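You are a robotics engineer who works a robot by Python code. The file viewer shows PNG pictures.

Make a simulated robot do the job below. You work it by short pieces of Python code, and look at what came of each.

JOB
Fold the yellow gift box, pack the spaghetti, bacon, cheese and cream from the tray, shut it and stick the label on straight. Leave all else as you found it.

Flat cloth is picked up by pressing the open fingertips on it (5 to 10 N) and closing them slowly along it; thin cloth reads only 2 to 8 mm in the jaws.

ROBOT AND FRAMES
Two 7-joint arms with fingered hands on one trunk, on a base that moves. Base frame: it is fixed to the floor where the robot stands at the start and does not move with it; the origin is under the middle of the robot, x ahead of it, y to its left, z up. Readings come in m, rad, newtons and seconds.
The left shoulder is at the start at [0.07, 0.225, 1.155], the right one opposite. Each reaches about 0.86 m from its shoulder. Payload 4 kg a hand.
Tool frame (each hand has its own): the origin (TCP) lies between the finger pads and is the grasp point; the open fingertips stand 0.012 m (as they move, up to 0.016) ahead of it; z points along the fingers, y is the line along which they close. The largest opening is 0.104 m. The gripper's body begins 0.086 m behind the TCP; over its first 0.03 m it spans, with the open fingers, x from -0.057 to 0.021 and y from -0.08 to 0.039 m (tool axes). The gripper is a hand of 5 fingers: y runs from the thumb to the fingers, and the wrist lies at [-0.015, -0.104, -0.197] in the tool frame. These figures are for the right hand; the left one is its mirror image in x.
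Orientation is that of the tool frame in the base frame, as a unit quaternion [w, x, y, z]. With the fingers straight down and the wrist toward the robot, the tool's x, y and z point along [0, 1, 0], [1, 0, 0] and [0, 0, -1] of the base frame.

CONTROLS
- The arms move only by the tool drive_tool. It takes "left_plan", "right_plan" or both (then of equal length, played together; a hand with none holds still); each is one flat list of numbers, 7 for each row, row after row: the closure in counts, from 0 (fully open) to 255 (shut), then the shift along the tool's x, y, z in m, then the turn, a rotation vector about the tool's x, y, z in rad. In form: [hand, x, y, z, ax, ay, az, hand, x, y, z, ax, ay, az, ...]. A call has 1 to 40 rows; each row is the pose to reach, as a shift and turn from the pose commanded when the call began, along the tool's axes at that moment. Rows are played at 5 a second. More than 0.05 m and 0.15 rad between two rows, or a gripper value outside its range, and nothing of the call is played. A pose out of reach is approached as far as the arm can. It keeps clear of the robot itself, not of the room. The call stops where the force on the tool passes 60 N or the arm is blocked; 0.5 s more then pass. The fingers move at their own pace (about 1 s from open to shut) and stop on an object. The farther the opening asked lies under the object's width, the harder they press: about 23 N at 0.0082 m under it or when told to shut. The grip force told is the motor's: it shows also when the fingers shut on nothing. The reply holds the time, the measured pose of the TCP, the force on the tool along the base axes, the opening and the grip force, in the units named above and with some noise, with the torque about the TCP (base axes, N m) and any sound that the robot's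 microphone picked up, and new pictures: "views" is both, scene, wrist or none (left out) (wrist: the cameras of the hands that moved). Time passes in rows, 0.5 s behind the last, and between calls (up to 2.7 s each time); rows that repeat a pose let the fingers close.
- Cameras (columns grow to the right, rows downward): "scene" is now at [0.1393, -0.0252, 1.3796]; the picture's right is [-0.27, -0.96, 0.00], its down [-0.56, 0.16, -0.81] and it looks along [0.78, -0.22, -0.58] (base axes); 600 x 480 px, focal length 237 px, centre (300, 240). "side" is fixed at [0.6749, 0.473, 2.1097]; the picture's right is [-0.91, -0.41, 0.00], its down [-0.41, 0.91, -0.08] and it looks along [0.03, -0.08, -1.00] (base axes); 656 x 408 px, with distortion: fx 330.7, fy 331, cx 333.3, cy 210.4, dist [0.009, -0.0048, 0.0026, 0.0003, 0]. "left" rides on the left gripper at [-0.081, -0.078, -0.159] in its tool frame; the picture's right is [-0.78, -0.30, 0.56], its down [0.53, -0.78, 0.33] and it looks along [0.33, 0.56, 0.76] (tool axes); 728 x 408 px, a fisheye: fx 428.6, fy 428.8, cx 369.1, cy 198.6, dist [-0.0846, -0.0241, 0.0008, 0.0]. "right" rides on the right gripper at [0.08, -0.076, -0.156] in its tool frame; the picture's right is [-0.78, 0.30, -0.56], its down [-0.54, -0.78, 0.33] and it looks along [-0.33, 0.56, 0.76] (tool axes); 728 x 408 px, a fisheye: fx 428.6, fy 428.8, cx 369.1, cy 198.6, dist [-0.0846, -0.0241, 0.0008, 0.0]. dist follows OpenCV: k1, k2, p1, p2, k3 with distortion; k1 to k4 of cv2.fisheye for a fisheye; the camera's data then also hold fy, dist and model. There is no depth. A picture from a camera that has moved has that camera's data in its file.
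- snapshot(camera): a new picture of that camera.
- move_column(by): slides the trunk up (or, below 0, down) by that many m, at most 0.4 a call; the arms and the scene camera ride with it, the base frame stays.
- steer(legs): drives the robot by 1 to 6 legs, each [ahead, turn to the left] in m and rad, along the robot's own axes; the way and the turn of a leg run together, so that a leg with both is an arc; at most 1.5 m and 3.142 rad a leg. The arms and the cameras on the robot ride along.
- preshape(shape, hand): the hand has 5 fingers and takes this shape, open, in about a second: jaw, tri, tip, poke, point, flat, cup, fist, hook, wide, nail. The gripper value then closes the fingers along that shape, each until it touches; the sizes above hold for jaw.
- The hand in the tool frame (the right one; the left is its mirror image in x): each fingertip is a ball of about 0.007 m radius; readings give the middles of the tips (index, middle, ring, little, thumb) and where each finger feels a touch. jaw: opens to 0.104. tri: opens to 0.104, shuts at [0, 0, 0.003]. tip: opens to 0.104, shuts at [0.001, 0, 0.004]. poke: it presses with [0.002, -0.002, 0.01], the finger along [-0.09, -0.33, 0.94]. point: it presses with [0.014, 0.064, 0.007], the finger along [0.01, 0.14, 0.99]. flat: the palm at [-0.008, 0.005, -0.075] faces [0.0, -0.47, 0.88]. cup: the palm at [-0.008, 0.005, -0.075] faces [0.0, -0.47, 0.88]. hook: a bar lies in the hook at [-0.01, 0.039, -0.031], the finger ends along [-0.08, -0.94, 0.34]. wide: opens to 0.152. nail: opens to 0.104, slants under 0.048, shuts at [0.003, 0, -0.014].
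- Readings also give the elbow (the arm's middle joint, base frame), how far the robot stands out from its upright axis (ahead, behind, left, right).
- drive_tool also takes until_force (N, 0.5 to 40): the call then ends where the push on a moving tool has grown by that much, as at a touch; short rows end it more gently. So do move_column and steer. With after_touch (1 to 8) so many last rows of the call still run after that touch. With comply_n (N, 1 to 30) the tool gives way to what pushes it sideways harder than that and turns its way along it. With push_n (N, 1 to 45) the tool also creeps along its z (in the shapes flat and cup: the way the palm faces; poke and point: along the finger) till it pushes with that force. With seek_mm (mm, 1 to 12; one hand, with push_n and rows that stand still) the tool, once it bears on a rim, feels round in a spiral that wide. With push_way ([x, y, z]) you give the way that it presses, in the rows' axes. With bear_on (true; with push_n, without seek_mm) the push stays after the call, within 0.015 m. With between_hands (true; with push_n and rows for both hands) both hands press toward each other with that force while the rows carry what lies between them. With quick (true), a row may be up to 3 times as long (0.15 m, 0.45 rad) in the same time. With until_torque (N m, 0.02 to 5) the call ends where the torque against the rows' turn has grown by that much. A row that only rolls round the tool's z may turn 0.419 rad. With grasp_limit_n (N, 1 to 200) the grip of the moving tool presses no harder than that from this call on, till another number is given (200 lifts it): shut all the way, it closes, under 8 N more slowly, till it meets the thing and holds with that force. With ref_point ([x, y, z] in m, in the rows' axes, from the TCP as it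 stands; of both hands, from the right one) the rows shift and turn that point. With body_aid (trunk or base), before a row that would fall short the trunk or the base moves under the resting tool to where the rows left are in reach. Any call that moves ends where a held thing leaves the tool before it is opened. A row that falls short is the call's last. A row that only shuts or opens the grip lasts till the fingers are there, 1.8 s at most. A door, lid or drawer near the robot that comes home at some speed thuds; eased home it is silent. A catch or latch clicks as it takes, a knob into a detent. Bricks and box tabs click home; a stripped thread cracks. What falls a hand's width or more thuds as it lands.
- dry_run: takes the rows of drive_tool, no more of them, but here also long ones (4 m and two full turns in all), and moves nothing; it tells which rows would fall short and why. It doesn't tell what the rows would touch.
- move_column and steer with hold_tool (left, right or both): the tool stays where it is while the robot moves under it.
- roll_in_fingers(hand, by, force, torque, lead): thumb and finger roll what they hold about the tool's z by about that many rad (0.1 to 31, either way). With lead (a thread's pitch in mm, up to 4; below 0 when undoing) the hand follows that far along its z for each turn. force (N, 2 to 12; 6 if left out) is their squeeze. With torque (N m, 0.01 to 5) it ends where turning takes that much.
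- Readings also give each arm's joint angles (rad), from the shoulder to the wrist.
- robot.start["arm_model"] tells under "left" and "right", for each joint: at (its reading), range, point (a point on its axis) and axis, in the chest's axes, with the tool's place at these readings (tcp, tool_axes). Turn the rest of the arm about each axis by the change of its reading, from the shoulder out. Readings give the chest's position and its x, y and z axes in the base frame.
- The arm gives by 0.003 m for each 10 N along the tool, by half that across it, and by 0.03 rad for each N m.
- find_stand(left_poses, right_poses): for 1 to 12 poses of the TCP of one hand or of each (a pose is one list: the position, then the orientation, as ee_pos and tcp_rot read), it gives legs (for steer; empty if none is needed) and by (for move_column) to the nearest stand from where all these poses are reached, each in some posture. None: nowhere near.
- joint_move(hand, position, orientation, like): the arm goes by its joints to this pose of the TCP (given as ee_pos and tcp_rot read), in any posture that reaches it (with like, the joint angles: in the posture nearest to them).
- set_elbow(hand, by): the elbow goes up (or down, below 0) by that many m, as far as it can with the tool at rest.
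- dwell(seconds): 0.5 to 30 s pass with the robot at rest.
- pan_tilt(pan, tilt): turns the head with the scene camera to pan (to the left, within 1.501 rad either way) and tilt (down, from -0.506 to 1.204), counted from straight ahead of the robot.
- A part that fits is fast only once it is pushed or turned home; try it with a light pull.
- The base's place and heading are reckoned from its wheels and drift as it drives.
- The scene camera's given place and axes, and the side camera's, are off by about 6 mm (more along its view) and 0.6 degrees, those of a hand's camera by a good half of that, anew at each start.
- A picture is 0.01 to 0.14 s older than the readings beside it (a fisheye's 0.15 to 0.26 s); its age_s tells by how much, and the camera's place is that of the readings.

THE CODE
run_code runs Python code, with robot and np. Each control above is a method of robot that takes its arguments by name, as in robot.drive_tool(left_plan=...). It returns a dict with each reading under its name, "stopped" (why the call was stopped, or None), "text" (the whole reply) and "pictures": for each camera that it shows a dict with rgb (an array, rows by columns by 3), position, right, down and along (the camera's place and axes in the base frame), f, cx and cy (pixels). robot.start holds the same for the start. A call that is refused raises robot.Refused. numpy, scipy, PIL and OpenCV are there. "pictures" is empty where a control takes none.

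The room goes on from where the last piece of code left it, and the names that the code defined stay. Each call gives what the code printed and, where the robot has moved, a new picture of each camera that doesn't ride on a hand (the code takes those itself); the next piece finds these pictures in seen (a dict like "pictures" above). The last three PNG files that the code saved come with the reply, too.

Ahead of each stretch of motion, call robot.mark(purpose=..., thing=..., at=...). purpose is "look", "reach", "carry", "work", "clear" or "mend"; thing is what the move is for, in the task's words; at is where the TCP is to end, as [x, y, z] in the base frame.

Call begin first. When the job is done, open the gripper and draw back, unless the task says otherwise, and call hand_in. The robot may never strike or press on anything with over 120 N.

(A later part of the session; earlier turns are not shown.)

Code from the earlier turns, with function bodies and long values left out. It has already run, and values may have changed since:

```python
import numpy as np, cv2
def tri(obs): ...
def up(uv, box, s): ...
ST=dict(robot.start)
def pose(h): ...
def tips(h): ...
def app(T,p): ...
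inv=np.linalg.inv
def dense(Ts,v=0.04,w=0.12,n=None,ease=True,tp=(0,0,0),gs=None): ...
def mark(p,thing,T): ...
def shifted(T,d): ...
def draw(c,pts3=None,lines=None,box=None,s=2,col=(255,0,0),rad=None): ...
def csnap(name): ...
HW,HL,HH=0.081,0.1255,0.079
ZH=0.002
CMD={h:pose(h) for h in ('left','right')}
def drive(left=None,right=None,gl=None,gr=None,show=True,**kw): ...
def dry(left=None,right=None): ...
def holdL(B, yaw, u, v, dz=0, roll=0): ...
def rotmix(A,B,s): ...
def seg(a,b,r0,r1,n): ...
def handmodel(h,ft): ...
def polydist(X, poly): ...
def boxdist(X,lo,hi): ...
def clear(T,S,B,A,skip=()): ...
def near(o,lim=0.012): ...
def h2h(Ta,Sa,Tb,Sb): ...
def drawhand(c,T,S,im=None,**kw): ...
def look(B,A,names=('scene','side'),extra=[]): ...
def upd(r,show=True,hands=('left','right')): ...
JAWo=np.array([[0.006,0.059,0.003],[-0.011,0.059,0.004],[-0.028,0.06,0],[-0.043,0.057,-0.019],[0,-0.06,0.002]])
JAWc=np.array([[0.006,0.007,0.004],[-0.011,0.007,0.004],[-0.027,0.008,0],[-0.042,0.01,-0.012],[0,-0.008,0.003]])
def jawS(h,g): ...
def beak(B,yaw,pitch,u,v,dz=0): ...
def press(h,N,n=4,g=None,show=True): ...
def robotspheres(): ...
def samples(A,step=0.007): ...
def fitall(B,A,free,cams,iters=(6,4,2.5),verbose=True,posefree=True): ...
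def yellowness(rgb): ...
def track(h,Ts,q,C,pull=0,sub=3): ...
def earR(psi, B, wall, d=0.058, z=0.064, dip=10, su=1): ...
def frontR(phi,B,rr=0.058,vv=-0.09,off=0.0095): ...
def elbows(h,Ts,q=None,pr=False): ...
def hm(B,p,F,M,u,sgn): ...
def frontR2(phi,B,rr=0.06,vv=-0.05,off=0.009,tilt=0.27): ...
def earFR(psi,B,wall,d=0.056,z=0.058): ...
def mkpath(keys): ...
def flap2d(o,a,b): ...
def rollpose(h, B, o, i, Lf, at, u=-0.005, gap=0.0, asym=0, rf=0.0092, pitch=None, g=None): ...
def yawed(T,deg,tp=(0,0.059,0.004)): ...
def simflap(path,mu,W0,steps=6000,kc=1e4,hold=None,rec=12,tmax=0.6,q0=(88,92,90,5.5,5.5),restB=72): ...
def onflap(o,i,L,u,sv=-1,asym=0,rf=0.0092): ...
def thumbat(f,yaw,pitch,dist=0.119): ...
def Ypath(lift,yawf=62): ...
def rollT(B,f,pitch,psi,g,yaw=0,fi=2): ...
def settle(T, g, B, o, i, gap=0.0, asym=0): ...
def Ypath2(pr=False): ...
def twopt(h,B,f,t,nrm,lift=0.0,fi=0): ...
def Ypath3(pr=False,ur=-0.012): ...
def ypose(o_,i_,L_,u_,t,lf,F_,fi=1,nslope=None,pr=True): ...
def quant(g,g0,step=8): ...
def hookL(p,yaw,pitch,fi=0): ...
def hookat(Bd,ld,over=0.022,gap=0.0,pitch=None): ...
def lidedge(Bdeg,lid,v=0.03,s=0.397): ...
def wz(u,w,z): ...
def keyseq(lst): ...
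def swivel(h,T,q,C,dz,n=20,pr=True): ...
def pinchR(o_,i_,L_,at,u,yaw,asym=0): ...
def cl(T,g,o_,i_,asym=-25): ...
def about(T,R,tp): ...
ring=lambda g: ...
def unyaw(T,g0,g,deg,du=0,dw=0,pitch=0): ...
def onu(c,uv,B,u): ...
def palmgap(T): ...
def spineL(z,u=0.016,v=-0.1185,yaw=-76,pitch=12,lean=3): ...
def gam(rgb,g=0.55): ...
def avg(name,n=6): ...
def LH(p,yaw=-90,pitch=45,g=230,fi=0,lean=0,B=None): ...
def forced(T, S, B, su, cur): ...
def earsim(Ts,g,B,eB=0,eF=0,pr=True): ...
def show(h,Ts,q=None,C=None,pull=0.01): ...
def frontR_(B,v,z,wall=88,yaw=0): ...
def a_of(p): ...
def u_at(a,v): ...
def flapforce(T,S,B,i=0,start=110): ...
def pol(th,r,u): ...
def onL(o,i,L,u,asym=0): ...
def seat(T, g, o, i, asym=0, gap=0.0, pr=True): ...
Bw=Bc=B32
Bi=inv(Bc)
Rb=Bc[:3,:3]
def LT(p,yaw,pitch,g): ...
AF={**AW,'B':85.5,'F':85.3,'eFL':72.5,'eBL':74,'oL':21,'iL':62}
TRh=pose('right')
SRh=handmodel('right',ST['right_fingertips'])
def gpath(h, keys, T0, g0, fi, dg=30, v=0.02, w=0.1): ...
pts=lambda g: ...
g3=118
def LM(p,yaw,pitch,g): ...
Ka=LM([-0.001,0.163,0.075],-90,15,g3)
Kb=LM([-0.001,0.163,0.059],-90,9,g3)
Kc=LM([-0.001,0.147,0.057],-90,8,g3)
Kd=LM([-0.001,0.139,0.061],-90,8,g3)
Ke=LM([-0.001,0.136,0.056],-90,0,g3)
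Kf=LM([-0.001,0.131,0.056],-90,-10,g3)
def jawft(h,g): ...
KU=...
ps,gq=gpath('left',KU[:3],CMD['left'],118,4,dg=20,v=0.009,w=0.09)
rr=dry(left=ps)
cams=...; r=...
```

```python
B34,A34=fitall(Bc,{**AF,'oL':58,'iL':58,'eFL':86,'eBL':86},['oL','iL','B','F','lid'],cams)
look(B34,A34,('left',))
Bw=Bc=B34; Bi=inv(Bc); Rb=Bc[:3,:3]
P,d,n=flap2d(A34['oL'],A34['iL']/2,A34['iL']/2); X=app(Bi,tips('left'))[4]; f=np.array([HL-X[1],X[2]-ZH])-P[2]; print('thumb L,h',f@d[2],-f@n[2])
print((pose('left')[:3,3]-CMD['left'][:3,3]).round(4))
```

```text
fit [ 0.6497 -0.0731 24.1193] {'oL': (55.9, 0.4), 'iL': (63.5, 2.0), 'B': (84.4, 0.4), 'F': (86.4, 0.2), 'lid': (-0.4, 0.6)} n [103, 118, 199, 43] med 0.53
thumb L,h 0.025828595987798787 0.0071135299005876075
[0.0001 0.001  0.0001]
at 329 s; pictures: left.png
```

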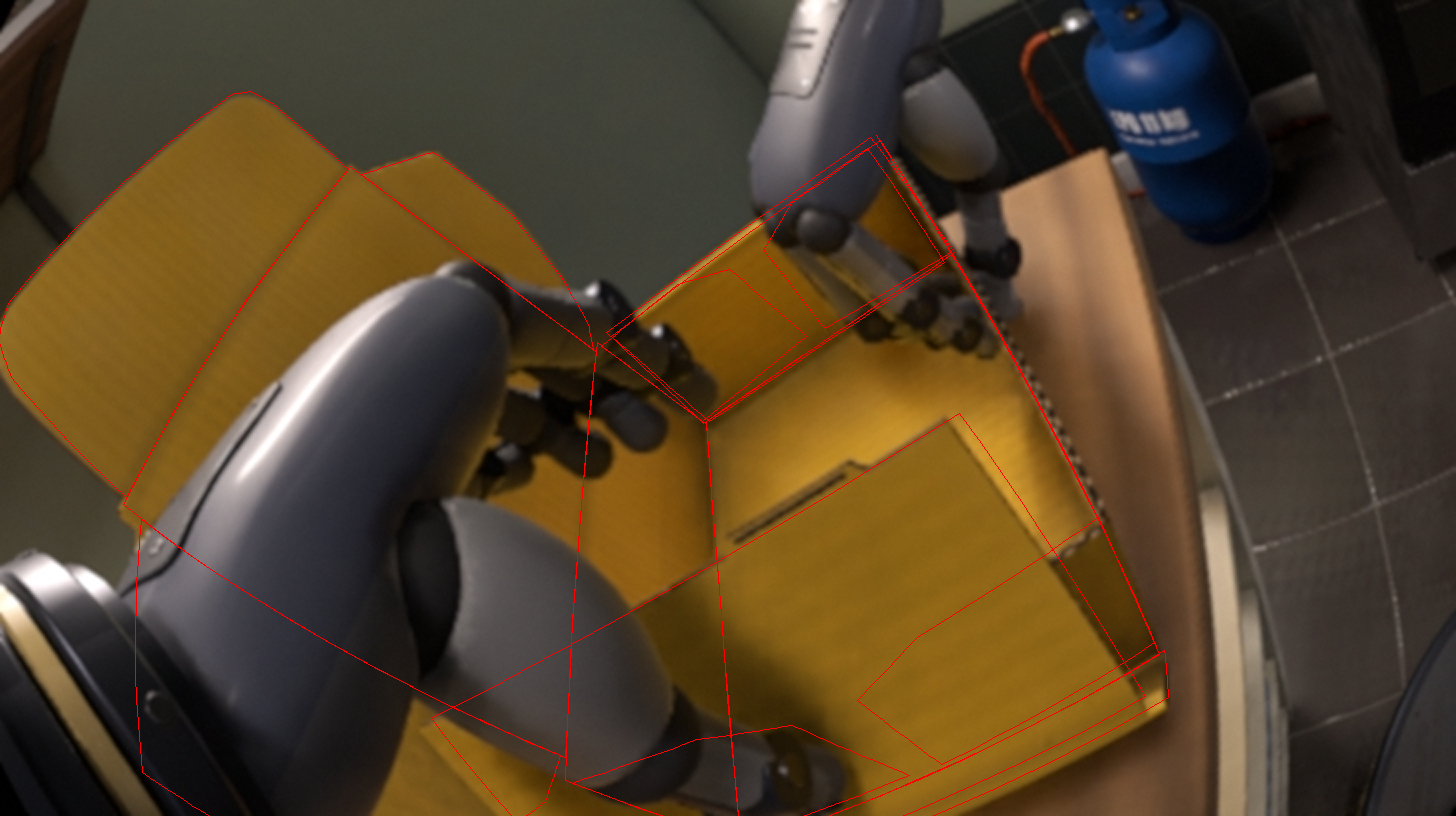

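```python
def sim2d(keys,mu,q0,rest0,ks=(0.0026,0.0052,0.0052),My=(0.145,0.135,0.135),sub=260,rec=None,pr=True):
    # keys: (thumb v,z, pitch, d); w axis = HL-v ; quasi-static with viscous steps
    q=np.array(q0,float); rest=np.array(rest0,float); ks=np.array(ks); My=np.array(My); kc=4000.; slip=[0,0]; prev=[None,None]; out=[]
    keys=np.array(keys,float); Ls=[0.078,0.008,0.0745]
    for k in range(len(keys)-1):
        for s in np.linspace(0,1,sub+1)[1:]:
            tv,tz,pt,dd=keys[k]*(1-s)+keys[k+1]*s; th=np.array([HL-tv,tz-ZH]); pr_=np.radians(pt)
            C=[th,th+dd*np.array([np.cos(pr_),np.sin(pr_)])]
            for it in range(6):
                P,d,n=flap2d(*q); tau=-ks*(q-rest); Kq=np.diag(ks*57.3)+np.eye(3)*0.02; info=[]
                if q[0]>90: tau[0]-=0.2*(q[0]-90); Kq[0,0]+=0.2*57.3
                new=[]
                for ci,c in enumerate(C):
                    best=None
                    for j in range(3):
                        t=np.clip((c-P[j])@d[j],0,Ls[j]); p=P[j]+d[j]*t; ds=np.linalg.norm(c-p)
                        if best is None or ds<best[0]: best=(ds,j,t,p)
                    ds,j,t,p=best
                    if ds>=0.0088: new.append((None,0)); info.append(None); continue
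                    nn=(p-c)/ds; tt=np.array([-nn[1],nn[0]]); N=kc*(0.0088-ds); arc=sum(Ls[:j])+t
                    sg=np.sign(tt@d[j]) or 1; rel=pr_-np.arctan2(nn[1],nn[0])
                    cur=sg*arc+0.007*rel
                    e=slip[ci]+(cur-prev[ci] if prev[ci] is not None else 0); Ft=np.clip(kc*e,-mu*N,mu*N); F=N*nn+Ft*tt
                    Jm=np.array([[ (p-P[m])[1],-(p-P[m])[0]] if m<=j else [0,0] for m in range(3)]).T
                    tau+=Jm.T@F; Kq+=kc*np.outer(Jm.T@nn,Jm.T@nn)+kc*np.outer(Jm.T@tt,Jm.T@tt)*(1 if abs(kc*e)<mu*N else 0.15)
                    new.append((cur,Ft/kc)); info.append((j,round(t,3),round(N,1),'in' if nn@n[j]<0 else ''))
                q+=np.clip(np.degrees(np.linalg.solve(Kq,tau)),-1,1)*0.8
            for ci in range(2): prev[ci],slip[ci]=new[ci]
            rest=np.clip(rest,q-My/ks,q+My/ks)
        if pr: print('  key',k+1,'o %.0f i %.0f'%(q[0],q[1]+q[2]),'thumb',info[0],'finger',info[1])
    return q,rest
q0=(56,31.7,31.7); r0=(2,18.5,18.5)
th0=app(Bi,tips('left'))[4]
def tk(o,i,L): p=onL(o,i,L,0)[0]; return [p[1],p[2]]
keysA=[[th0[1]+0.0012,th0[2],22,0.099],tk(70,60,0.021)+[42,0.1],tk(84,56,0.015)+[66,0.1],[0.136,0.090,72,0.1],[0.141,0.075,72,0.1],[0.138,0.060,71,0.1],[0.1347,0.058,62,0.085],[0.1347,0.056,45,0.082],[0.1347,0.054,28,0.078]]
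for mu in (0.4,0.7,1.0): print('mu',mu); sim2d(keysA,mu,q0,r0)
```

```text
mu 0.4
  key 1 o 70 i 58 thumb (2, np.float64(0.021), np.float64(2.1), '') finger None
  key 2 o 82 i 58 thumb (2, np.float64(0.017), np.float64(2.7), '') finger None
  key 3 o 69 i 100 thumb (2, np.float64(0.013), np.float64(6.8), '') finger None
  key 4 o 47 i 129 thumb (2, np.float64(0.032), np.float64(3.4), '') finger None
  key 5 o 34 i 145 thumb (2, np.float64(0.046), np.float64(2.5), '') finger None
  key 6 o 34 i 147 thumb (2, np.float64(0.049), np.float64(2.4), '') finger None
  key 7 o 32 i 149 thumb (2, np.float64(0.051), np.float64(2.3), '') finger None
  key 8 o 29 i 150 thumb (2, np.float64(0.053), np.float64(2.2), '') finger None
mu 0.7
  key 1 o 70 i 58 thumb (2, np.float64(0.021), np.float64(2.1), '') finger None
  key 2 o 82 i 58 thumb (2, np.float64(0.017), np.float64(2.7), '') finger None
  key 3 o 69 i 100 thumb (2, np.float64(0.013), np.float64(6.8), '') finger None
  key 4 o 56 i 133 thumb (2, np.float64(0.02), np.float64(4.6), '') finger None
  key 5 o 41 i 147 thumb (2, np.float64(0.039), np.float64(2.8), '') finger None
  key 6 o 40 i 149 thumb (2, np.float64(0.042), np.float64(2.6), '') finger None
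  key 7 o 38 i 150 thumb (2, np.float64(0.045), np.float64(2.5), '') finger None
  key 8 o 36 i 152 thumb (2, np.float64(0.047), np.float64(2.4), '') finger None
mu 1.0
  key 1 o 70 i 58 thumb (2, np.float64(0.021), np.float64(2.1), '') finger None
  key 2 o 82 i 58 thumb (2, np.float64(0.017), np.float64(2.7), '') finger None
  key 3 o 69 i 100 thumb (2, np.float64(0.013), np.float64(6.8), '') finger None
  key 4 o 62 i 139 thumb (2, np.float64(0.012), np.float64(5.9), '') finger None
  key 5 o 46 i 150 thumb (2, np.float64(0.033), np.float64(3.0), '') finger None
  key 6 o 46 i 151 thumb (2, np.float64(0.037), np.float64(2.8), '') finger None
  key 7 o 44 i 152 thumb (2, np.float64(0.039), np.float64(2.7), '') finger None
  key 8 o 41 i 154 thumb (2, np.float64(0.041), np.float64(2.6), '') finger None
at 329 s; pictures: none, as the robot has not moved
```

```python
def fk_(o,i,L,th):
    # key from the fingertip on the inner wall and a thumb point (v,z)
    f=onL(o,i,L,0)[0][1:]; th=np.array(th); dv=np.array([th[0]-f[0],f[1]-th[1]]); return [th[0],th[1],np.degrees(np.arctan2(dv[1],dv[0])),np.linalg.norm(dv)]
keysB=[[th0[1]+0.0012,th0[2],22,0.099],tk(70,59,0.022)+[40,0.086],tk(82,58,0.019)+[52,0.068],tk(88,58,0.018)+[49,0.052],tk(89,60,0.019)+[42,0.040],
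       fk_(90,62,0.059,tk(90,62,0.020)),fk_(90,70,0.058,[0.108,0.108]),fk_(90,76,0.057,[0.132,0.098]),fk_(90,82,0.056,[0.140,0.078]),fk_(90,90,0.055,[0.1350,0.058]),
       fk_(90,110,0.052,[0.1347,0.053]),fk_(90,130,0.050,[0.1347,0.047]),fk_(90,152,0.050,[0.1347,0.039])]
print(np.round(keysB,3))
for mu in (0.4,0.9): print('mu',mu); sim2d(keysB,mu,q0,r0)
```

```text
[[ 0.164  0.101 22.     0.099]
 [ 0.144  0.106 40.     0.086]
 [ 0.125  0.106 52.     0.068]
 [ 0.115  0.105 49.     0.052]
 [ 0.111  0.105 42.     0.04 ]
 [ 0.108  0.104 28.     0.039]
 [ 0.108  0.108 10.371  0.039]
 [ 0.132  0.098  9.695  0.065]
 [ 0.14   0.078 18.645  0.078]
 [ 0.135  0.058 27.715  0.079]
 [ 0.135  0.053 18.329  0.071]
 [ 0.135  0.047 10.541  0.062]
 [ 0.135  0.039  3.661  0.049]]
mu 0.4
  key 1 o 70 i 55 thumb (2, np.float64(0.022), np.float64(1.9), '') finger None
  key 2 o 82 i 54 thumb (2, np.float64(0.019), np.float64(2.0), '') finger None
  key 3 o 88 i 56 thumb (2, np.float64(0.019), np.float64(2.2), '') finger None
  key 4 o 89 i 56 thumb (2, np.float64(0.019), np.float64(2.2), '') finger None
  key 5 o 89 i 62 thumb (2, np.float64(0.021), np.float64(0.2), '') finger (2, np.float64(0.06), np.float64(1.0), '')
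  key 6 o 87 i 73 thumb None finger (2, np.float64(0.062), np.float64(1.5), '')
  key 7 o 87 i 79 thumb None finger (2, np.float64(0.061), np.float64(1.7), '')
  key 8 o 88 i 84 thumb None finger (2, np.float64(0.059), np.float64(2.0), '')
  key 9 o 89 i 90 thumb (0, np.float64(0.056), np.float64(1.4), '') finger (2, np.float64(0.057), np.float64(2.2), '')
  key 10 o 89 i 109 thumb (0, np.float64(0.051), np.float64(2.7), '') finger (2, np.float64(0.053), np.float64(2.4), '')
  key 11 o 88 i 127 thumb (0, np.float64(0.045), np.float64(4.0), '') finger (2, np.float64(0.051), np.float64(2.5), '')
  key 12 o 88 i 148 thumb (0, np.float64(0.037), np.float64(4.0), '') finger (2, np.float64(0.049), np.float64(2.4), '')
mu 0.9
  key 1 o 70 i 55 thumb (2, np.float64(0.022), np.float64(1.9), '') finger None
  key 2 o 82 i 54 thumb (2, np.float64(0.019), np.float64(2.0), '') finger None
  key 3 o 88 i 56 thumb (2, np.float64(0.019), np.float64(2.2), '') finger None
  key 4 o 89 i 56 thumb (2, np.float64(0.019), np.float64(2.2), '') finger None
  key 5 o 89 i 62 thumb (2, np.float64(0.021), np.float64(0.0), '') finger (2, np.float64(0.06), np.float64(1.0), '')
  key 6 o 88 i 72 thumb None finger (2, np.float64(0.061), np.float64(1.4), '')
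  key 7 o 88 i 78 thumb None finger (2, np.float64(0.06), np.float64(1.7), '')
  key 8 o 88 i 83 thumb None finger (2, np.float64(0.058), np.float64(2.0), '')
  key 9 o 89 i 90 thumb (0, np.float64(0.056), np.float64(0.5), '') finger (2, np.float64(0.056), np.float64(2.2), '')
  key 10 o 88 i 109 thumb (0, np.float64(0.051), np.float64(4.6), '') finger (2, np.float64(0.054), np.float64(2.5), '')
  key 11 o 88 i 127 thumb (0, np.float64(0.045), np.float64(5.9), '') finger (2, np.float64(0.051), np.float64(2.6), '')
  key 12 o 87 i 148 thumb (0, np.float64(0.037), np.float64(5.9), '') finger (2, np.float64(0.05), np.float64(2.5), '')
at 329 s; pictures: none, as the robot has not moved
```

```python
gd=lambda d:float(np.clip((0.119-d)/0.104*255,0,255))
def K2T(k,u=-0.012,yaw=-90): g=gd(k[3]); return (LT([u,k[0],k[1]],yaw,k[2],g),g)
CMD['left']=shifted(CMD['left'],[0,0.0007,0])
KK=[K2T(k) for k in keysB[1:5]]
ps,gq=gpath('left',KK,CMD['left'],50,4,dg=11,v=0.009,w=0.09); print(len(ps),gq)
print([near(clear(T,jawS('left',g),Bc,{**AF,'oL':0,'iL':0,'eFL':88,'eBL':88}),0.014) for T,g in zip(ps,gq)])
rr=dry(left=ps)
if 'every row' in rr['text']:
    mark('work','left side flap of the gift box',ps[-1])
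    r=drive(left=ps,gl=gq); print(Rb.T@np.array(r['left_ft_force']))
    cams=[csnap(n_) for n_ in ('scene','side','left','right')]
    B35,A35=fitall(Bc,{**A34,'oL':88,'iL':58,'eFL':89,'eBL':89},['oL','iL','B','F','lid'],cams)
    print(app(inv(B35),tips('left')).round(3),app(Bi@ps[-1],jawft('left',gq[-1]))[[1,4]].round(3))
    look(B35,A35,('scene','side','left','right'))
```

```text
15 [50, 63, 71, 81, 91, 102, 113, 124, 135, 146, 156, 167, 178, 194, 194]
['', '', '', '', '', '', '', '', '', '', '', '', '', '', '']
dry: every row is in reach
left fingertips at the last pose, as now bent (base frame): [[0.609, -0.027, 1.03], [0.625, -0.02, 1.03], [0.639, -0.011, 1.033], [0.648, 0.004, 1.044], [0.583, 0.044, 0.964]]
t 332.1 stopped: None
  left [0.5968 0.0114 1.    ] F [-0.9, 0.3, 3.4] M [0.05, 0.04, 0.0] gap 0.0249 gf 0.2 q [ 0.78  0.9  -1.46  1.99  0.9   0.06  0.01]
  > left_touch: [-, -, -, -, [-0.0042, -0.0235, 0.0122]]
  > right_still pressing with: 16
  > right_touch: [[0.0066, 0.0018, 0.0041], [-0.0079, -0.0039, 0.0026], -, -, [-0.0019, -0.0047, 0.0017]]
  > left joints allow a turn about the tool's z of: [4.538, 0.0]
  > stops so far: 1
  err left [-0.0017 -0.0007 -0.0016] 0.009
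[-0.6988  0.6416  3.4   ]
fit [ 0.6501 -0.0721 23.7477] {'oL': (87.6, 1.4), 'iL': (57.1, 4.3), 'B': (83.9, 0.3), 'F': (86.2, 0.3), 'lid': (1.0, 0.4)} n [89, 166, 129, 42] med 0.53
[[-0.021  0.08   0.129]
 [-0.004  0.081  0.129]
 [ 0.013  0.083  0.133]
 [ 0.028  0.09   0.144]
 [-0.016  0.111  0.103]] [[-0.001  0.081  0.13 ]
 [-0.012  0.111  0.105]]
at 332 s; pictures: scene, side, left.png, right.png, a.png
```

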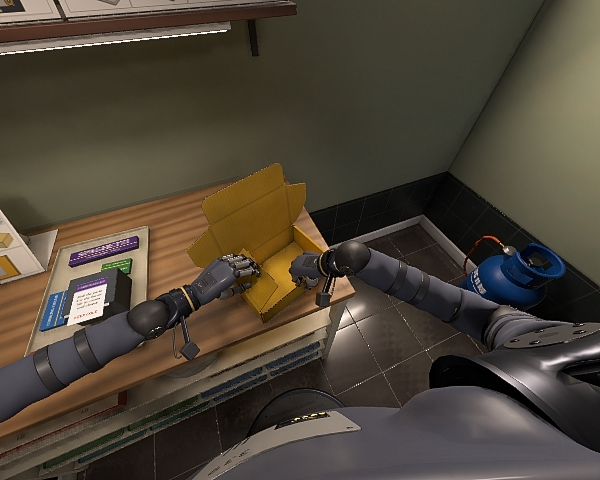

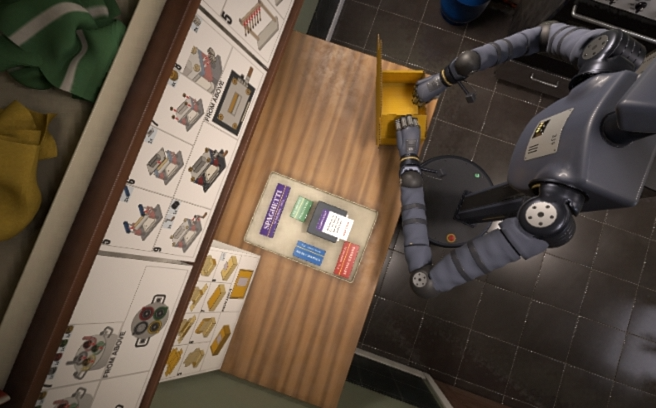

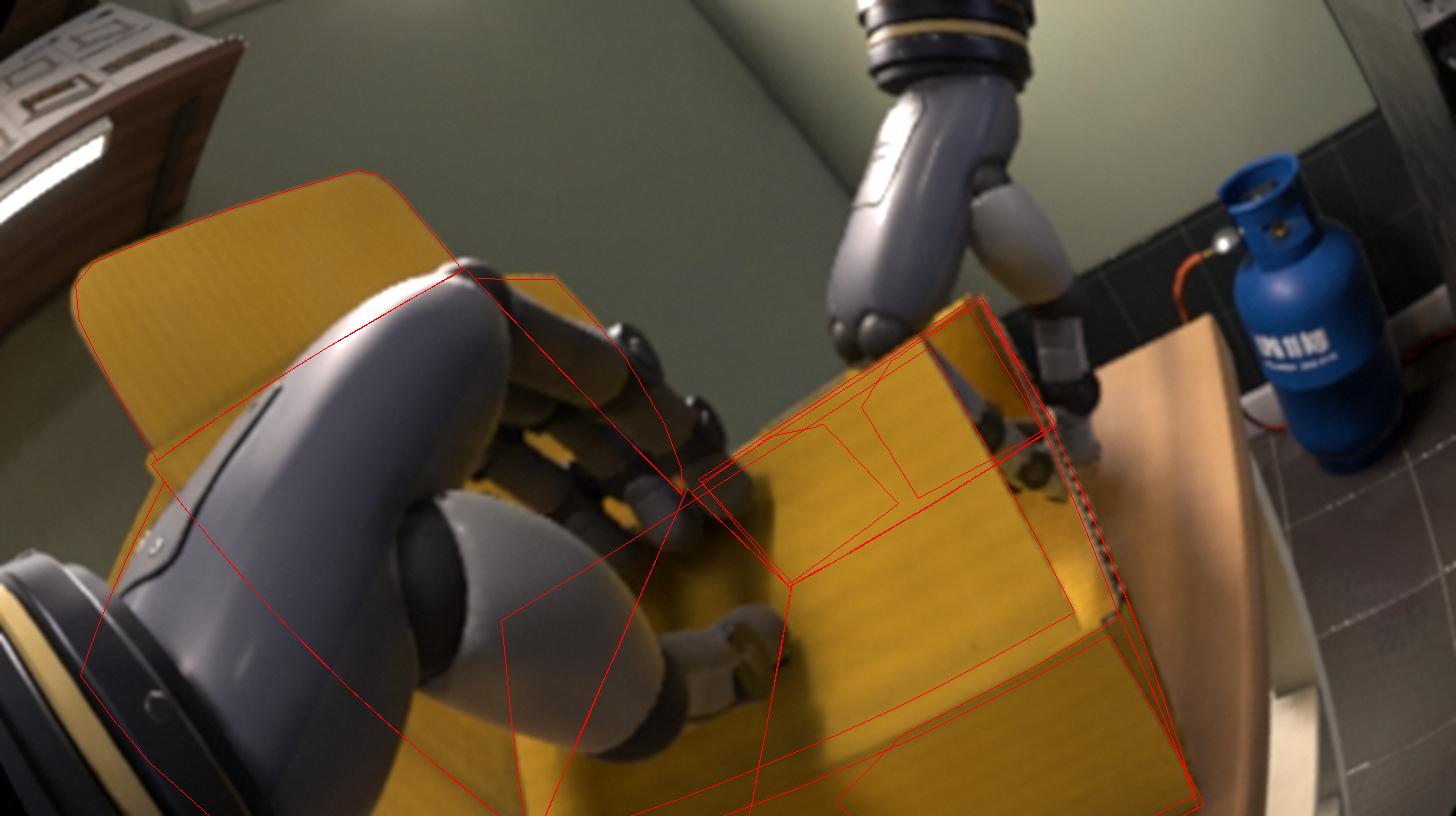

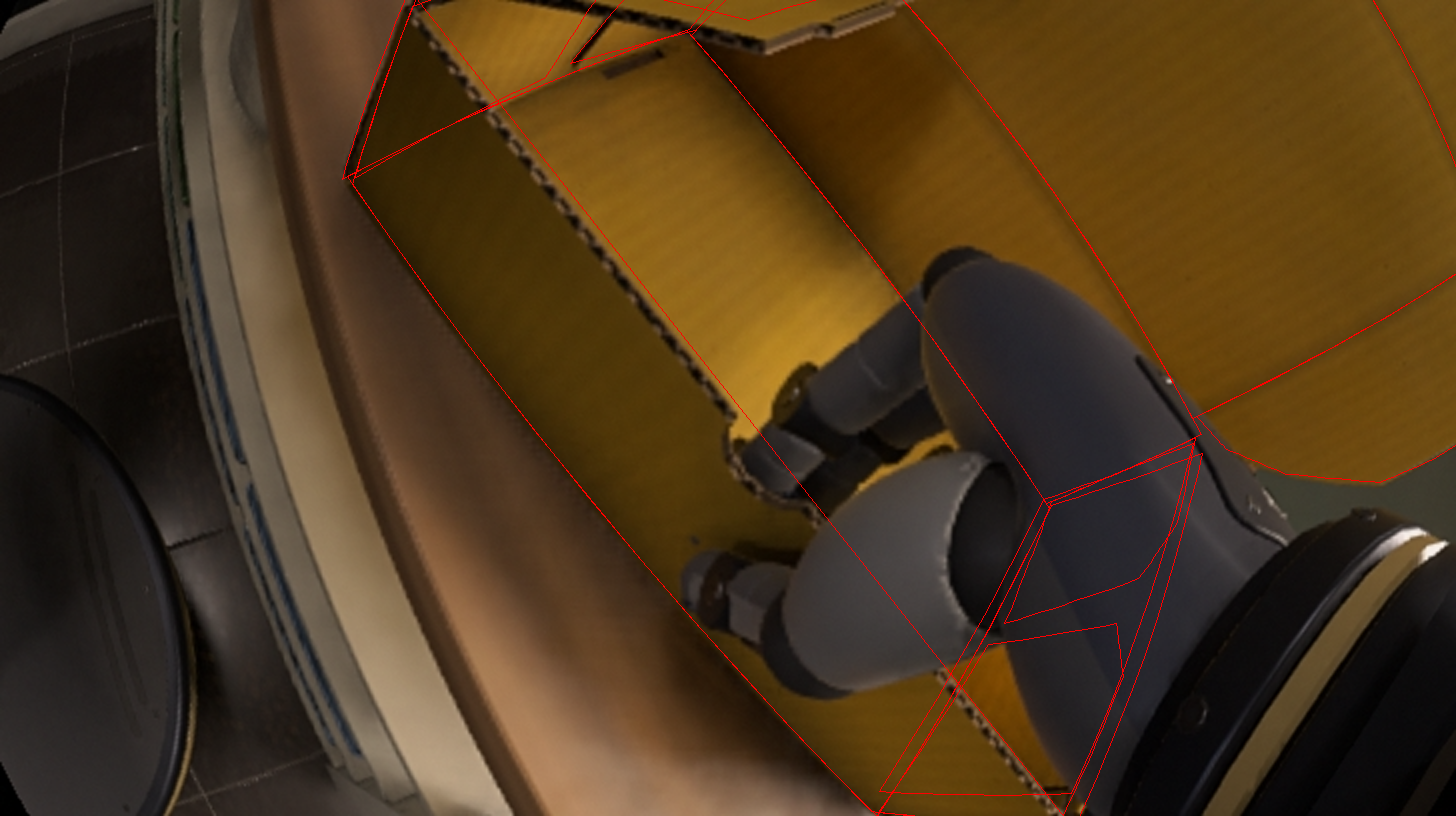

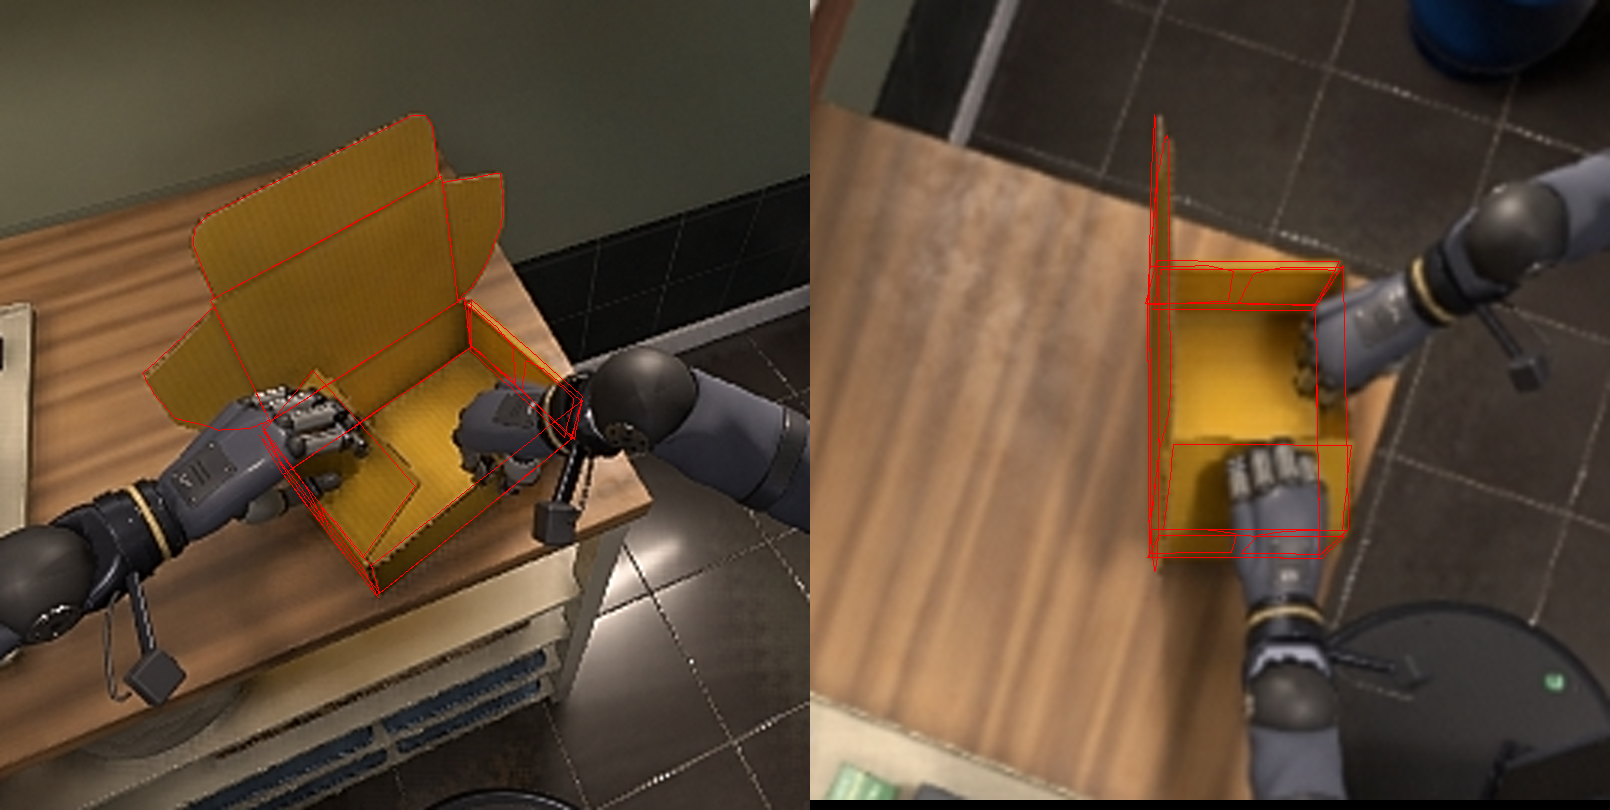

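```python
X,e=tri([(cams[2],up((925,337),(0,0),2)),(cams[3],up((768,50),(0,0),2))]); Xb=app(inv(B35),X); print(Xb.round(4),e,'phi',180-np.degrees(np.arctan2(Xb[2]-0.087,0.122-Xb[1])))
Bw=Bc=B35; Bi=inv(Bc); Rb=Bc[:3,:3]
keysC=[fk_(89.5,63,0.058,tk(89.5,63,0.019)),fk_(90,71,0.057,[0.109,0.108]),fk_(90,77,0.056,[0.133,0.098]),fk_(90,83,0.055,[0.141,0.078]),fk_(90,92,0.054,[0.1355,0.058])]
KK=[K2T(k) for k in keysC]
ps,gq=gpath('left',KK,CMD['left'],194,1,dg=26,v=0.007,w=0.09); print(len(ps),gq)
for T,g in zip(ps,gq): print(g,app(Bi@T,jawft('left',g))[[1,4]].round(3).tolist(),near(clear(T,jawS('left',g),Bc,{**AF,'oL':90,'iL':75,'eFL':89,'eBL':89},skip=('iL',)),0.01))
rr=dry(left=ps)
if 'every row' in rr['text']:
    mark('work','left side flap of the gift box',ps[-1])
    r=drive(left=ps,gl=gq); print(Rb.T@np.array(r['left_ft_force']))
    cams=[csnap(n_) for n_ in ('scene','side','left','right')]
    B36,A36=fitall(Bc,{**A35,'oL':89,'iL':92,'eFL':89,'eBL':89},['oL','B','F','lid'],cams)
    print(app(inv(B36),tips('left')).round(3),app(Bi@ps[-1],jawft('left',gq[-1]))[[1,4]].round(3))
    look(B36,A36,('scene','side','left','right'))
```

```text
[-0.0762  0.0582  0.1303] [array([1.6, 0.6]), array([ 2.3, -1.2])] phi 145.83233424173494
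14 [194, 194, 194, 194, 194, 194, 194, 185, 154, 127, 100, 100, 100, 100]
194 [[-0.002, 0.079, 0.128], [-0.013, 0.111, 0.104]] 
194 [[-0.001, 0.077, 0.125], [-0.012, 0.11, 0.103]] 
194 [[-0.001, 0.075, 0.122], [-0.012, 0.11, 0.103]] 
194 [[-0.001, 0.073, 0.119], [-0.012, 0.11, 0.104]] 
194 [[-0.001, 0.072, 0.117], [-0.012, 0.11, 0.105]] 
194 [[-0.001, 0.071, 0.115], [-0.012, 0.11, 0.106]] 
194 [[-0.001, 0.07, 0.113], [-0.012, 0.11, 0.108]] 
185 [[-0.001, 0.069, 0.111], [-0.012, 0.112, 0.106]] 
154 [[-0.001, 0.068, 0.109], [-0.012, 0.124, 0.102]] 
127 [[-0.001, 0.068, 0.106], [-0.012, 0.134, 0.096]] oL:10(36)
100 [[-0.001, 0.067, 0.103], [-0.012, 0.143, 0.085]] oL:9(36)
100 [[-0.001, 0.066, 0.099], [-0.012, 0.14, 0.075]] oL:6(36) eFL:9(36)
100 [[-0.001, 0.065, 0.094], [-0.012, 0.137, 0.063]] oL:3(36) eFL:5(36)
100 [[-0.001, 0.065, 0.091], [-0.012, 0.135, 0.058]] oL:1(36) eFL:3(36)
dry: every row is in reach
left fingertips at the last pose, as now bent (base frame): [[0.601, -0.005, 0.963], [0.616, 0.003, 0.963], [0.631, 0.01, 0.967], [0.644, 0.019, 0.979], [0.592, 0.03, 0.947]]
t 335.4 stopped: None
  left [0.598  0.0166 0.959 ] F [-1.0, 0.8, 1.5] M [-0.09, -0.07, 0.0] gap 0.064 gf 0.0 q [ 0.78  0.83 -1.4   1.97  0.9  -0.28  0.02]
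  > left_touch: [-, [0.0074, 0.0405, 0.0119], -, -, -]
  > right_still pressing with: 16
  > right_touch: [[0.0068, 0.0019, 0.0048], [-0.0085, -0.0037, 0.0046], -, -, [-0.0022, -0.0048, 0.0024]]
  > left joints allow a turn about the tool's z of: [0.0, -1.92]
  > stops so far: 1
  err left [-0.0002  0.0005 -0.0004] 0.013
[-0.5932  1.135   1.5   ]
fit [ 0.6496 -0.0721 24.1931] {'oL': (93.9, 0.7), 'B': (85.8, 0.5), 'F': (90.2, 0.4), 'lid': (-2.1, 0.7)} n [87, 154, 154, 33] med 0.7
[[-0.017  0.065  0.092]
 [ 0.     0.064  0.093]
 [ 0.018  0.067  0.097]
 [ 0.032  0.07   0.108]
 [-0.011  0.136  0.059]] [[-0.001  0.065  0.091]
 [-0.012  0.135  0.058]]
at 335 s; pictures: scene, side, left.png, right.png, a.png
```

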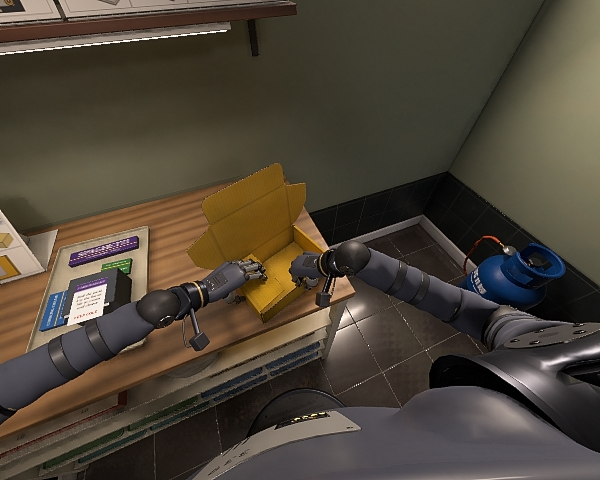

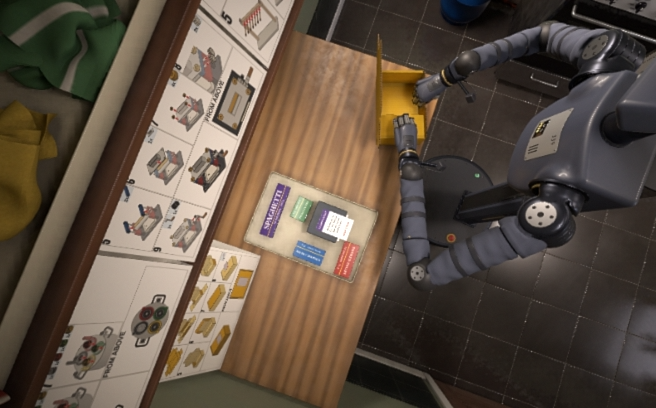

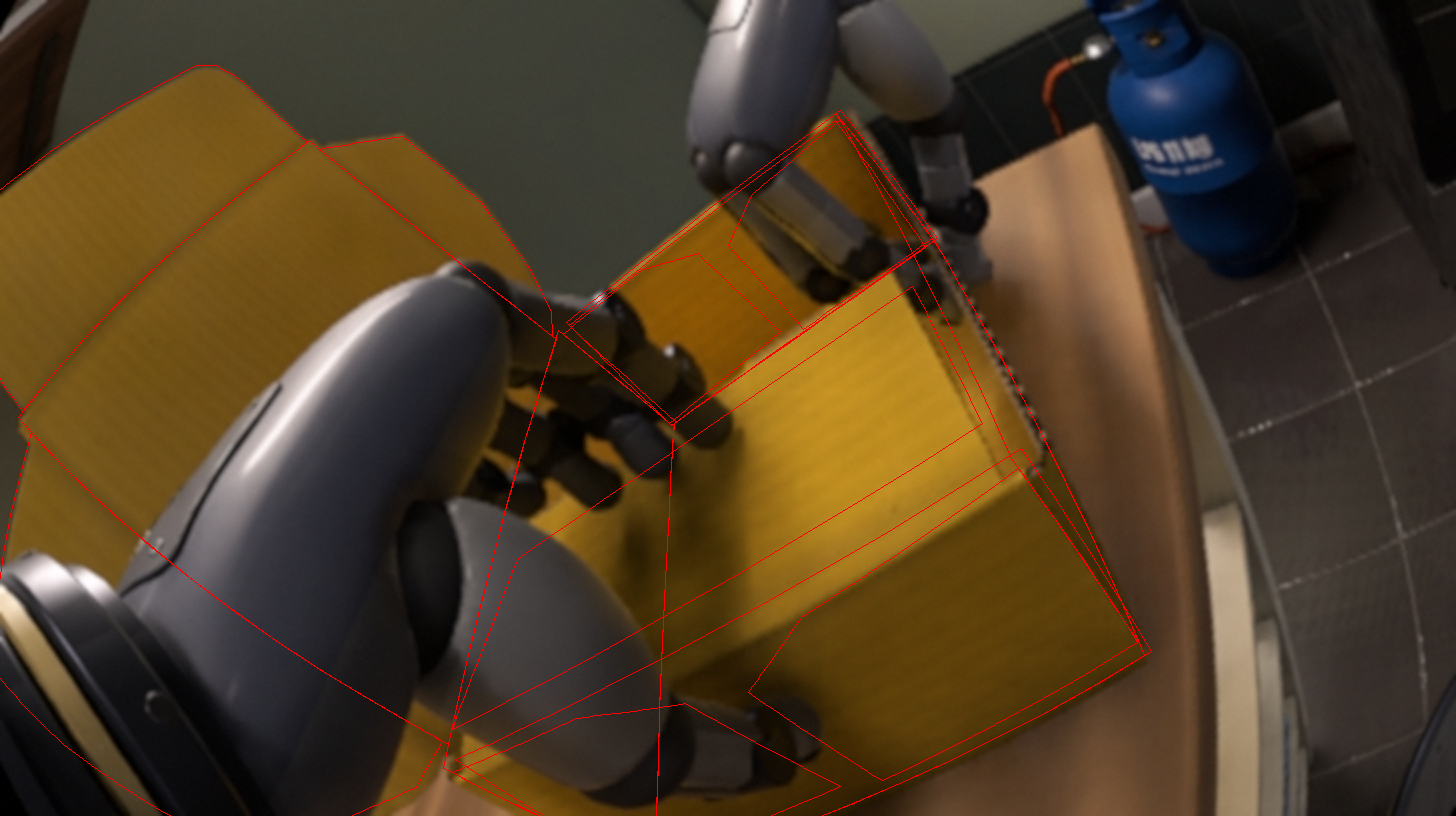

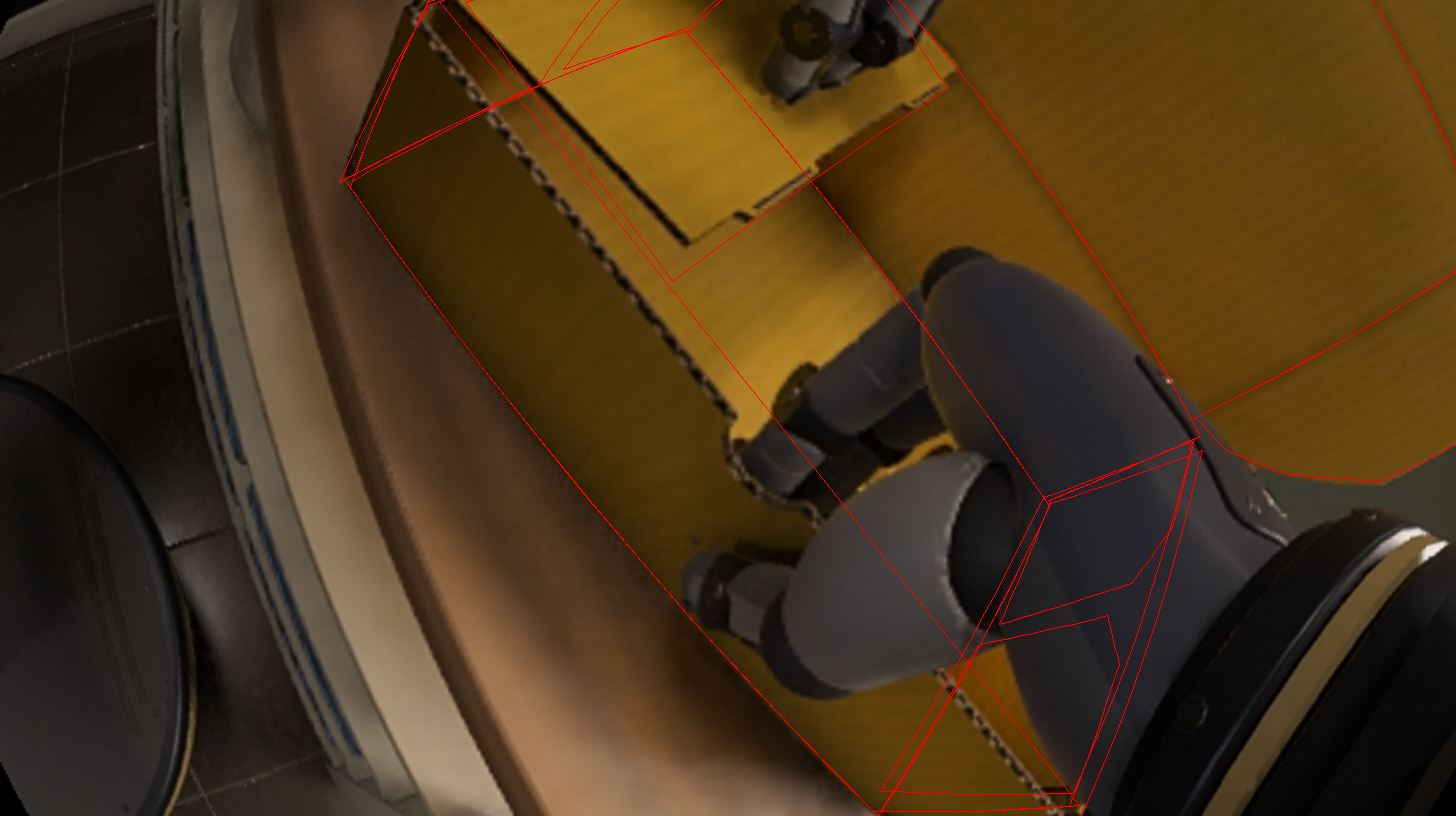

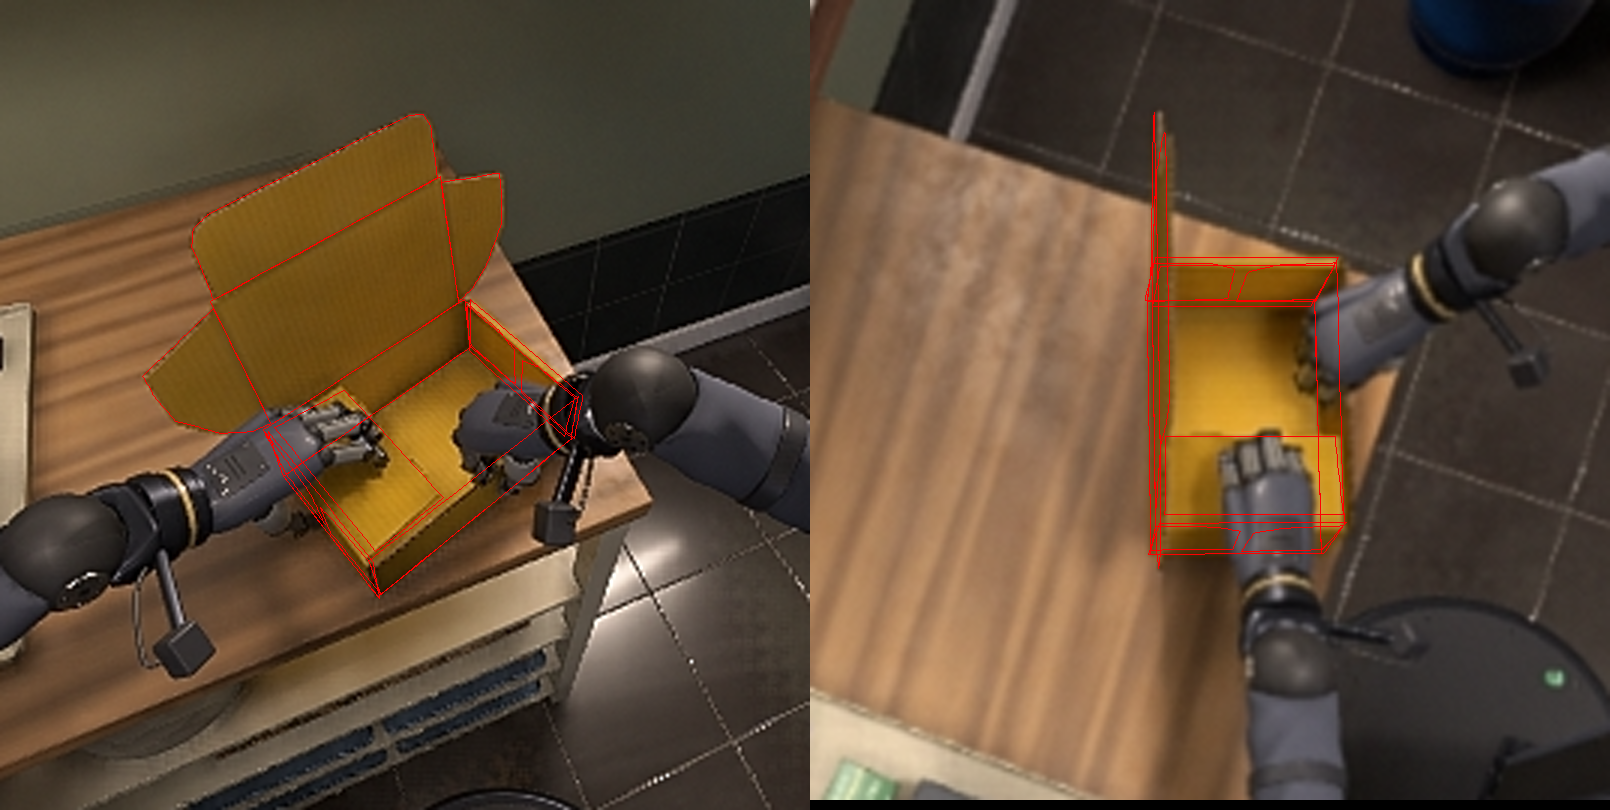

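```python
def fk2(o,i,L,th,asym=0):
    f=onL(o,i,L,0,asym)[0][1:]; th=np.array(th); dv=np.array([th[0]-f[0],f[1]-th[1]]); return [th[0],th[1],np.degrees(np.arctan2(dv[1],dv[0])),np.linalg.norm(dv)]
keysD=[fk2(90,112,0.052,[0.1345,0.049],-15),fk2(90,132,0.049,[0.1345,0.042],-8),fk2(90,152,0.046,[0.1345,0.037],0),fk2(90,168,0.043,[0.1345,0.038],6),fk2(90,180,0.040,[0.1345,0.040],12)]
print(np.round(keysD,3))
us=[-0.009,-0.005,-0.002,0,0]
KK=[K2T(k,u) for k,u in zip(keysD,us)]
ps,gq=gpath('left',KK,CMD['left'],100,1,dg=10,v=0.006,w=0.07); print(len(ps),gq)
for T,g in zip(ps,gq): print(g,app(Bi@T,jawft('left',g))[[1,4]].round(3).tolist(),near(clear(T,jawS('left',g),Bc,{**AF,'oL':90,'iL':180,'eFL':90,'eBL':90},skip=('eFL','eBL')),0.012),'%.3f'%h2h(T,jawS('left',g),TRh,SRh))
rr=dry(left=ps)
```

```text
[[ 0.134  0.049 18.37   0.072]
 [ 0.134  0.042 13.525  0.061]
 [ 0.134  0.037 10.529  0.047]
 [ 0.134  0.038  5.775  0.035]
 [ 0.134  0.04   3.657  0.026]]
17 [100, 100, 109, 109, 121, 129, 138, 147, 157, 167, 176, 186, 195, 205, 214, 228, 228]
100 [[-0.001, 0.065, 0.088], [-0.012, 0.136, 0.056]] oL:2(36) iL:10(36) 0.057
100 [[0.0, 0.065, 0.082], [-0.011, 0.137, 0.053]] oL:3(36) iL:11(36) 0.058
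109 [[0.001, 0.065, 0.077], [-0.01, 0.135, 0.051]] oL:1(36) iL:9(36) 0.058
109 [[0.002, 0.066, 0.071], [-0.009, 0.137, 0.049]] oL:2(36) iL:10(36) 0.059
121 [[0.003, 0.067, 0.066], [-0.008, 0.134, 0.047]] oL:-0(36) iL:8(36) 0.060
129 [[0.004, 0.07, 0.061], [-0.007, 0.134, 0.045]] oL:0(36) iL:8(36) 0.061
138 [[0.005, 0.073, 0.057], [-0.006, 0.135, 0.043]] oL:0(36) iL:8(36) 0.062
147 [[0.007, 0.077, 0.053], [-0.004, 0.135, 0.041]] oL:0(36) iL:8(36) 0.063
157 [[0.008, 0.08, 0.049], [-0.003, 0.134, 0.039]] oL:0(36) iL:8(36) 0.065
167 [[0.008, 0.084, 0.046], [-0.003, 0.134, 0.038]] oL:0(36) iL:8(36) 0.067
176 [[0.009, 0.088, 0.044], [-0.002, 0.135, 0.037]] oL:0(36) iL:8(36) 0.069
186 [[0.01, 0.092, 0.043], [-0.001, 0.134, 0.037]] oL:0(36) iL:8(36) 0.070
195 [[0.01, 0.095, 0.041], [-0.001, 0.135, 0.037]] oL:0(36) iL:8(36) 0.072
205 [[0.011, 0.099, 0.04], [-0.0, 0.134, 0.038]] oL:0(36) iL:8(36) 0.073
214 [[0.011, 0.103, 0.04], [0.0, 0.135, 0.039]] oL:0(36) iL:6(0) 0.075
228 [[0.011, 0.107, 0.04], [0.0, 0.133, 0.04]] oL:-2(36) iL:2(0) 0.077
228 [[0.011, 0.108, 0.041], [-0.0, 0.134, 0.04]] oL:0(36) iL:0(0) 0.078
dry: every row is in reach
left fingertips at the last pose, as now bent (base frame): [[0.612, 0.0, 0.922], [0.628, 0.005, 0.922], [0.643, 0.014, 0.926], [0.657, 0.019, 0.938], [0.586, 0.074, 0.918]]
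at 335 s; pictures: scene, side
```

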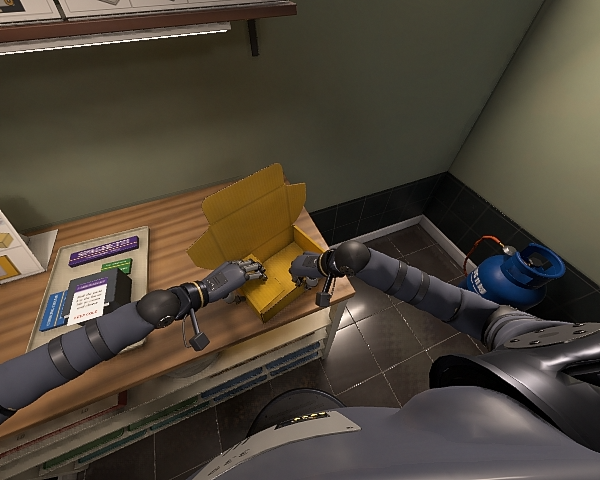

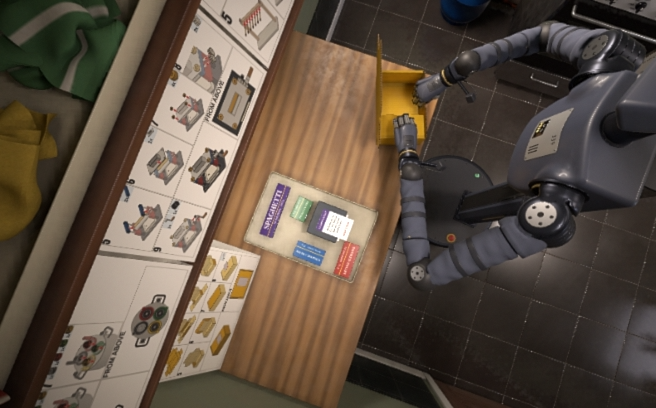

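```python
ps2=ps+[ps[-1]]*3; gq2=gq+[240,255,255]
mark('work','left side wall of the gift box',ps[-1])
r=drive(left=ps2,gl=gq2,grasp_limit_n=14); print(Rb.T@np.array(r['left_ft_force']), Rb.T@np.array(r['right_ft_force']))
cams=[avg(n_,3) for n_ in ('scene','side','left','right')]
print(app(Bi,tips('left')).round(4))
look(Bc,{**AF,'oL':90,'iL':180,'eFL':90,'eBL':90},('left','right'))
c=dict(cams[3]); c['rgb']=gam(c['rgb'],0.6); draw(c,box=(180,0,400,90),s=7).save('r.png')
```

```text
t 339.3 stopped: stopped in row 17 (left hand): the held thing left the tool; the commanded pose is now the measured one
  left [0.6019 0.0352 0.9235] F [0.5, -1.5, 0.4] M [0.01, 0.04, 0.0] gap 0.0301 gf 8.0 q [ 0.94  0.72 -1.49  1.9   0.95 -0.69  0.08]
  > left_touch: [[-0.0059, 0.0186, 0.0059], [0.0101, 0.0177, 0.0064], -, -, [0.0003, -0.0107, 0.0025]]
  > right_still pressing with: 16
  > right_touch: [[0.0071, 0.0021, 0.0057], [-0.0075, -0.0041, 0.0027], -, -, [-0.001, -0.005, 0.0013]]
  > left joints allow a turn about the tool's z of: [3.316, -1.92]
  > stops so far: 1
  > stopped in row 17 (left hand): the held thing left the tool; the commanded pose is now the measured one
[-0.1464 -1.5743  0.4   ] [ 0.238  -1.1972 16.6   ]
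[[-0.0067  0.0942  0.0408]
 [ 0.0105  0.0932  0.0415]
 [ 0.0261  0.0946  0.0443]
 [ 0.0427  0.0973  0.0566]
 [-0.0014  0.1357  0.0393]]
at 340 s; pictures: scene, side, left.png, right.png, r.png
```

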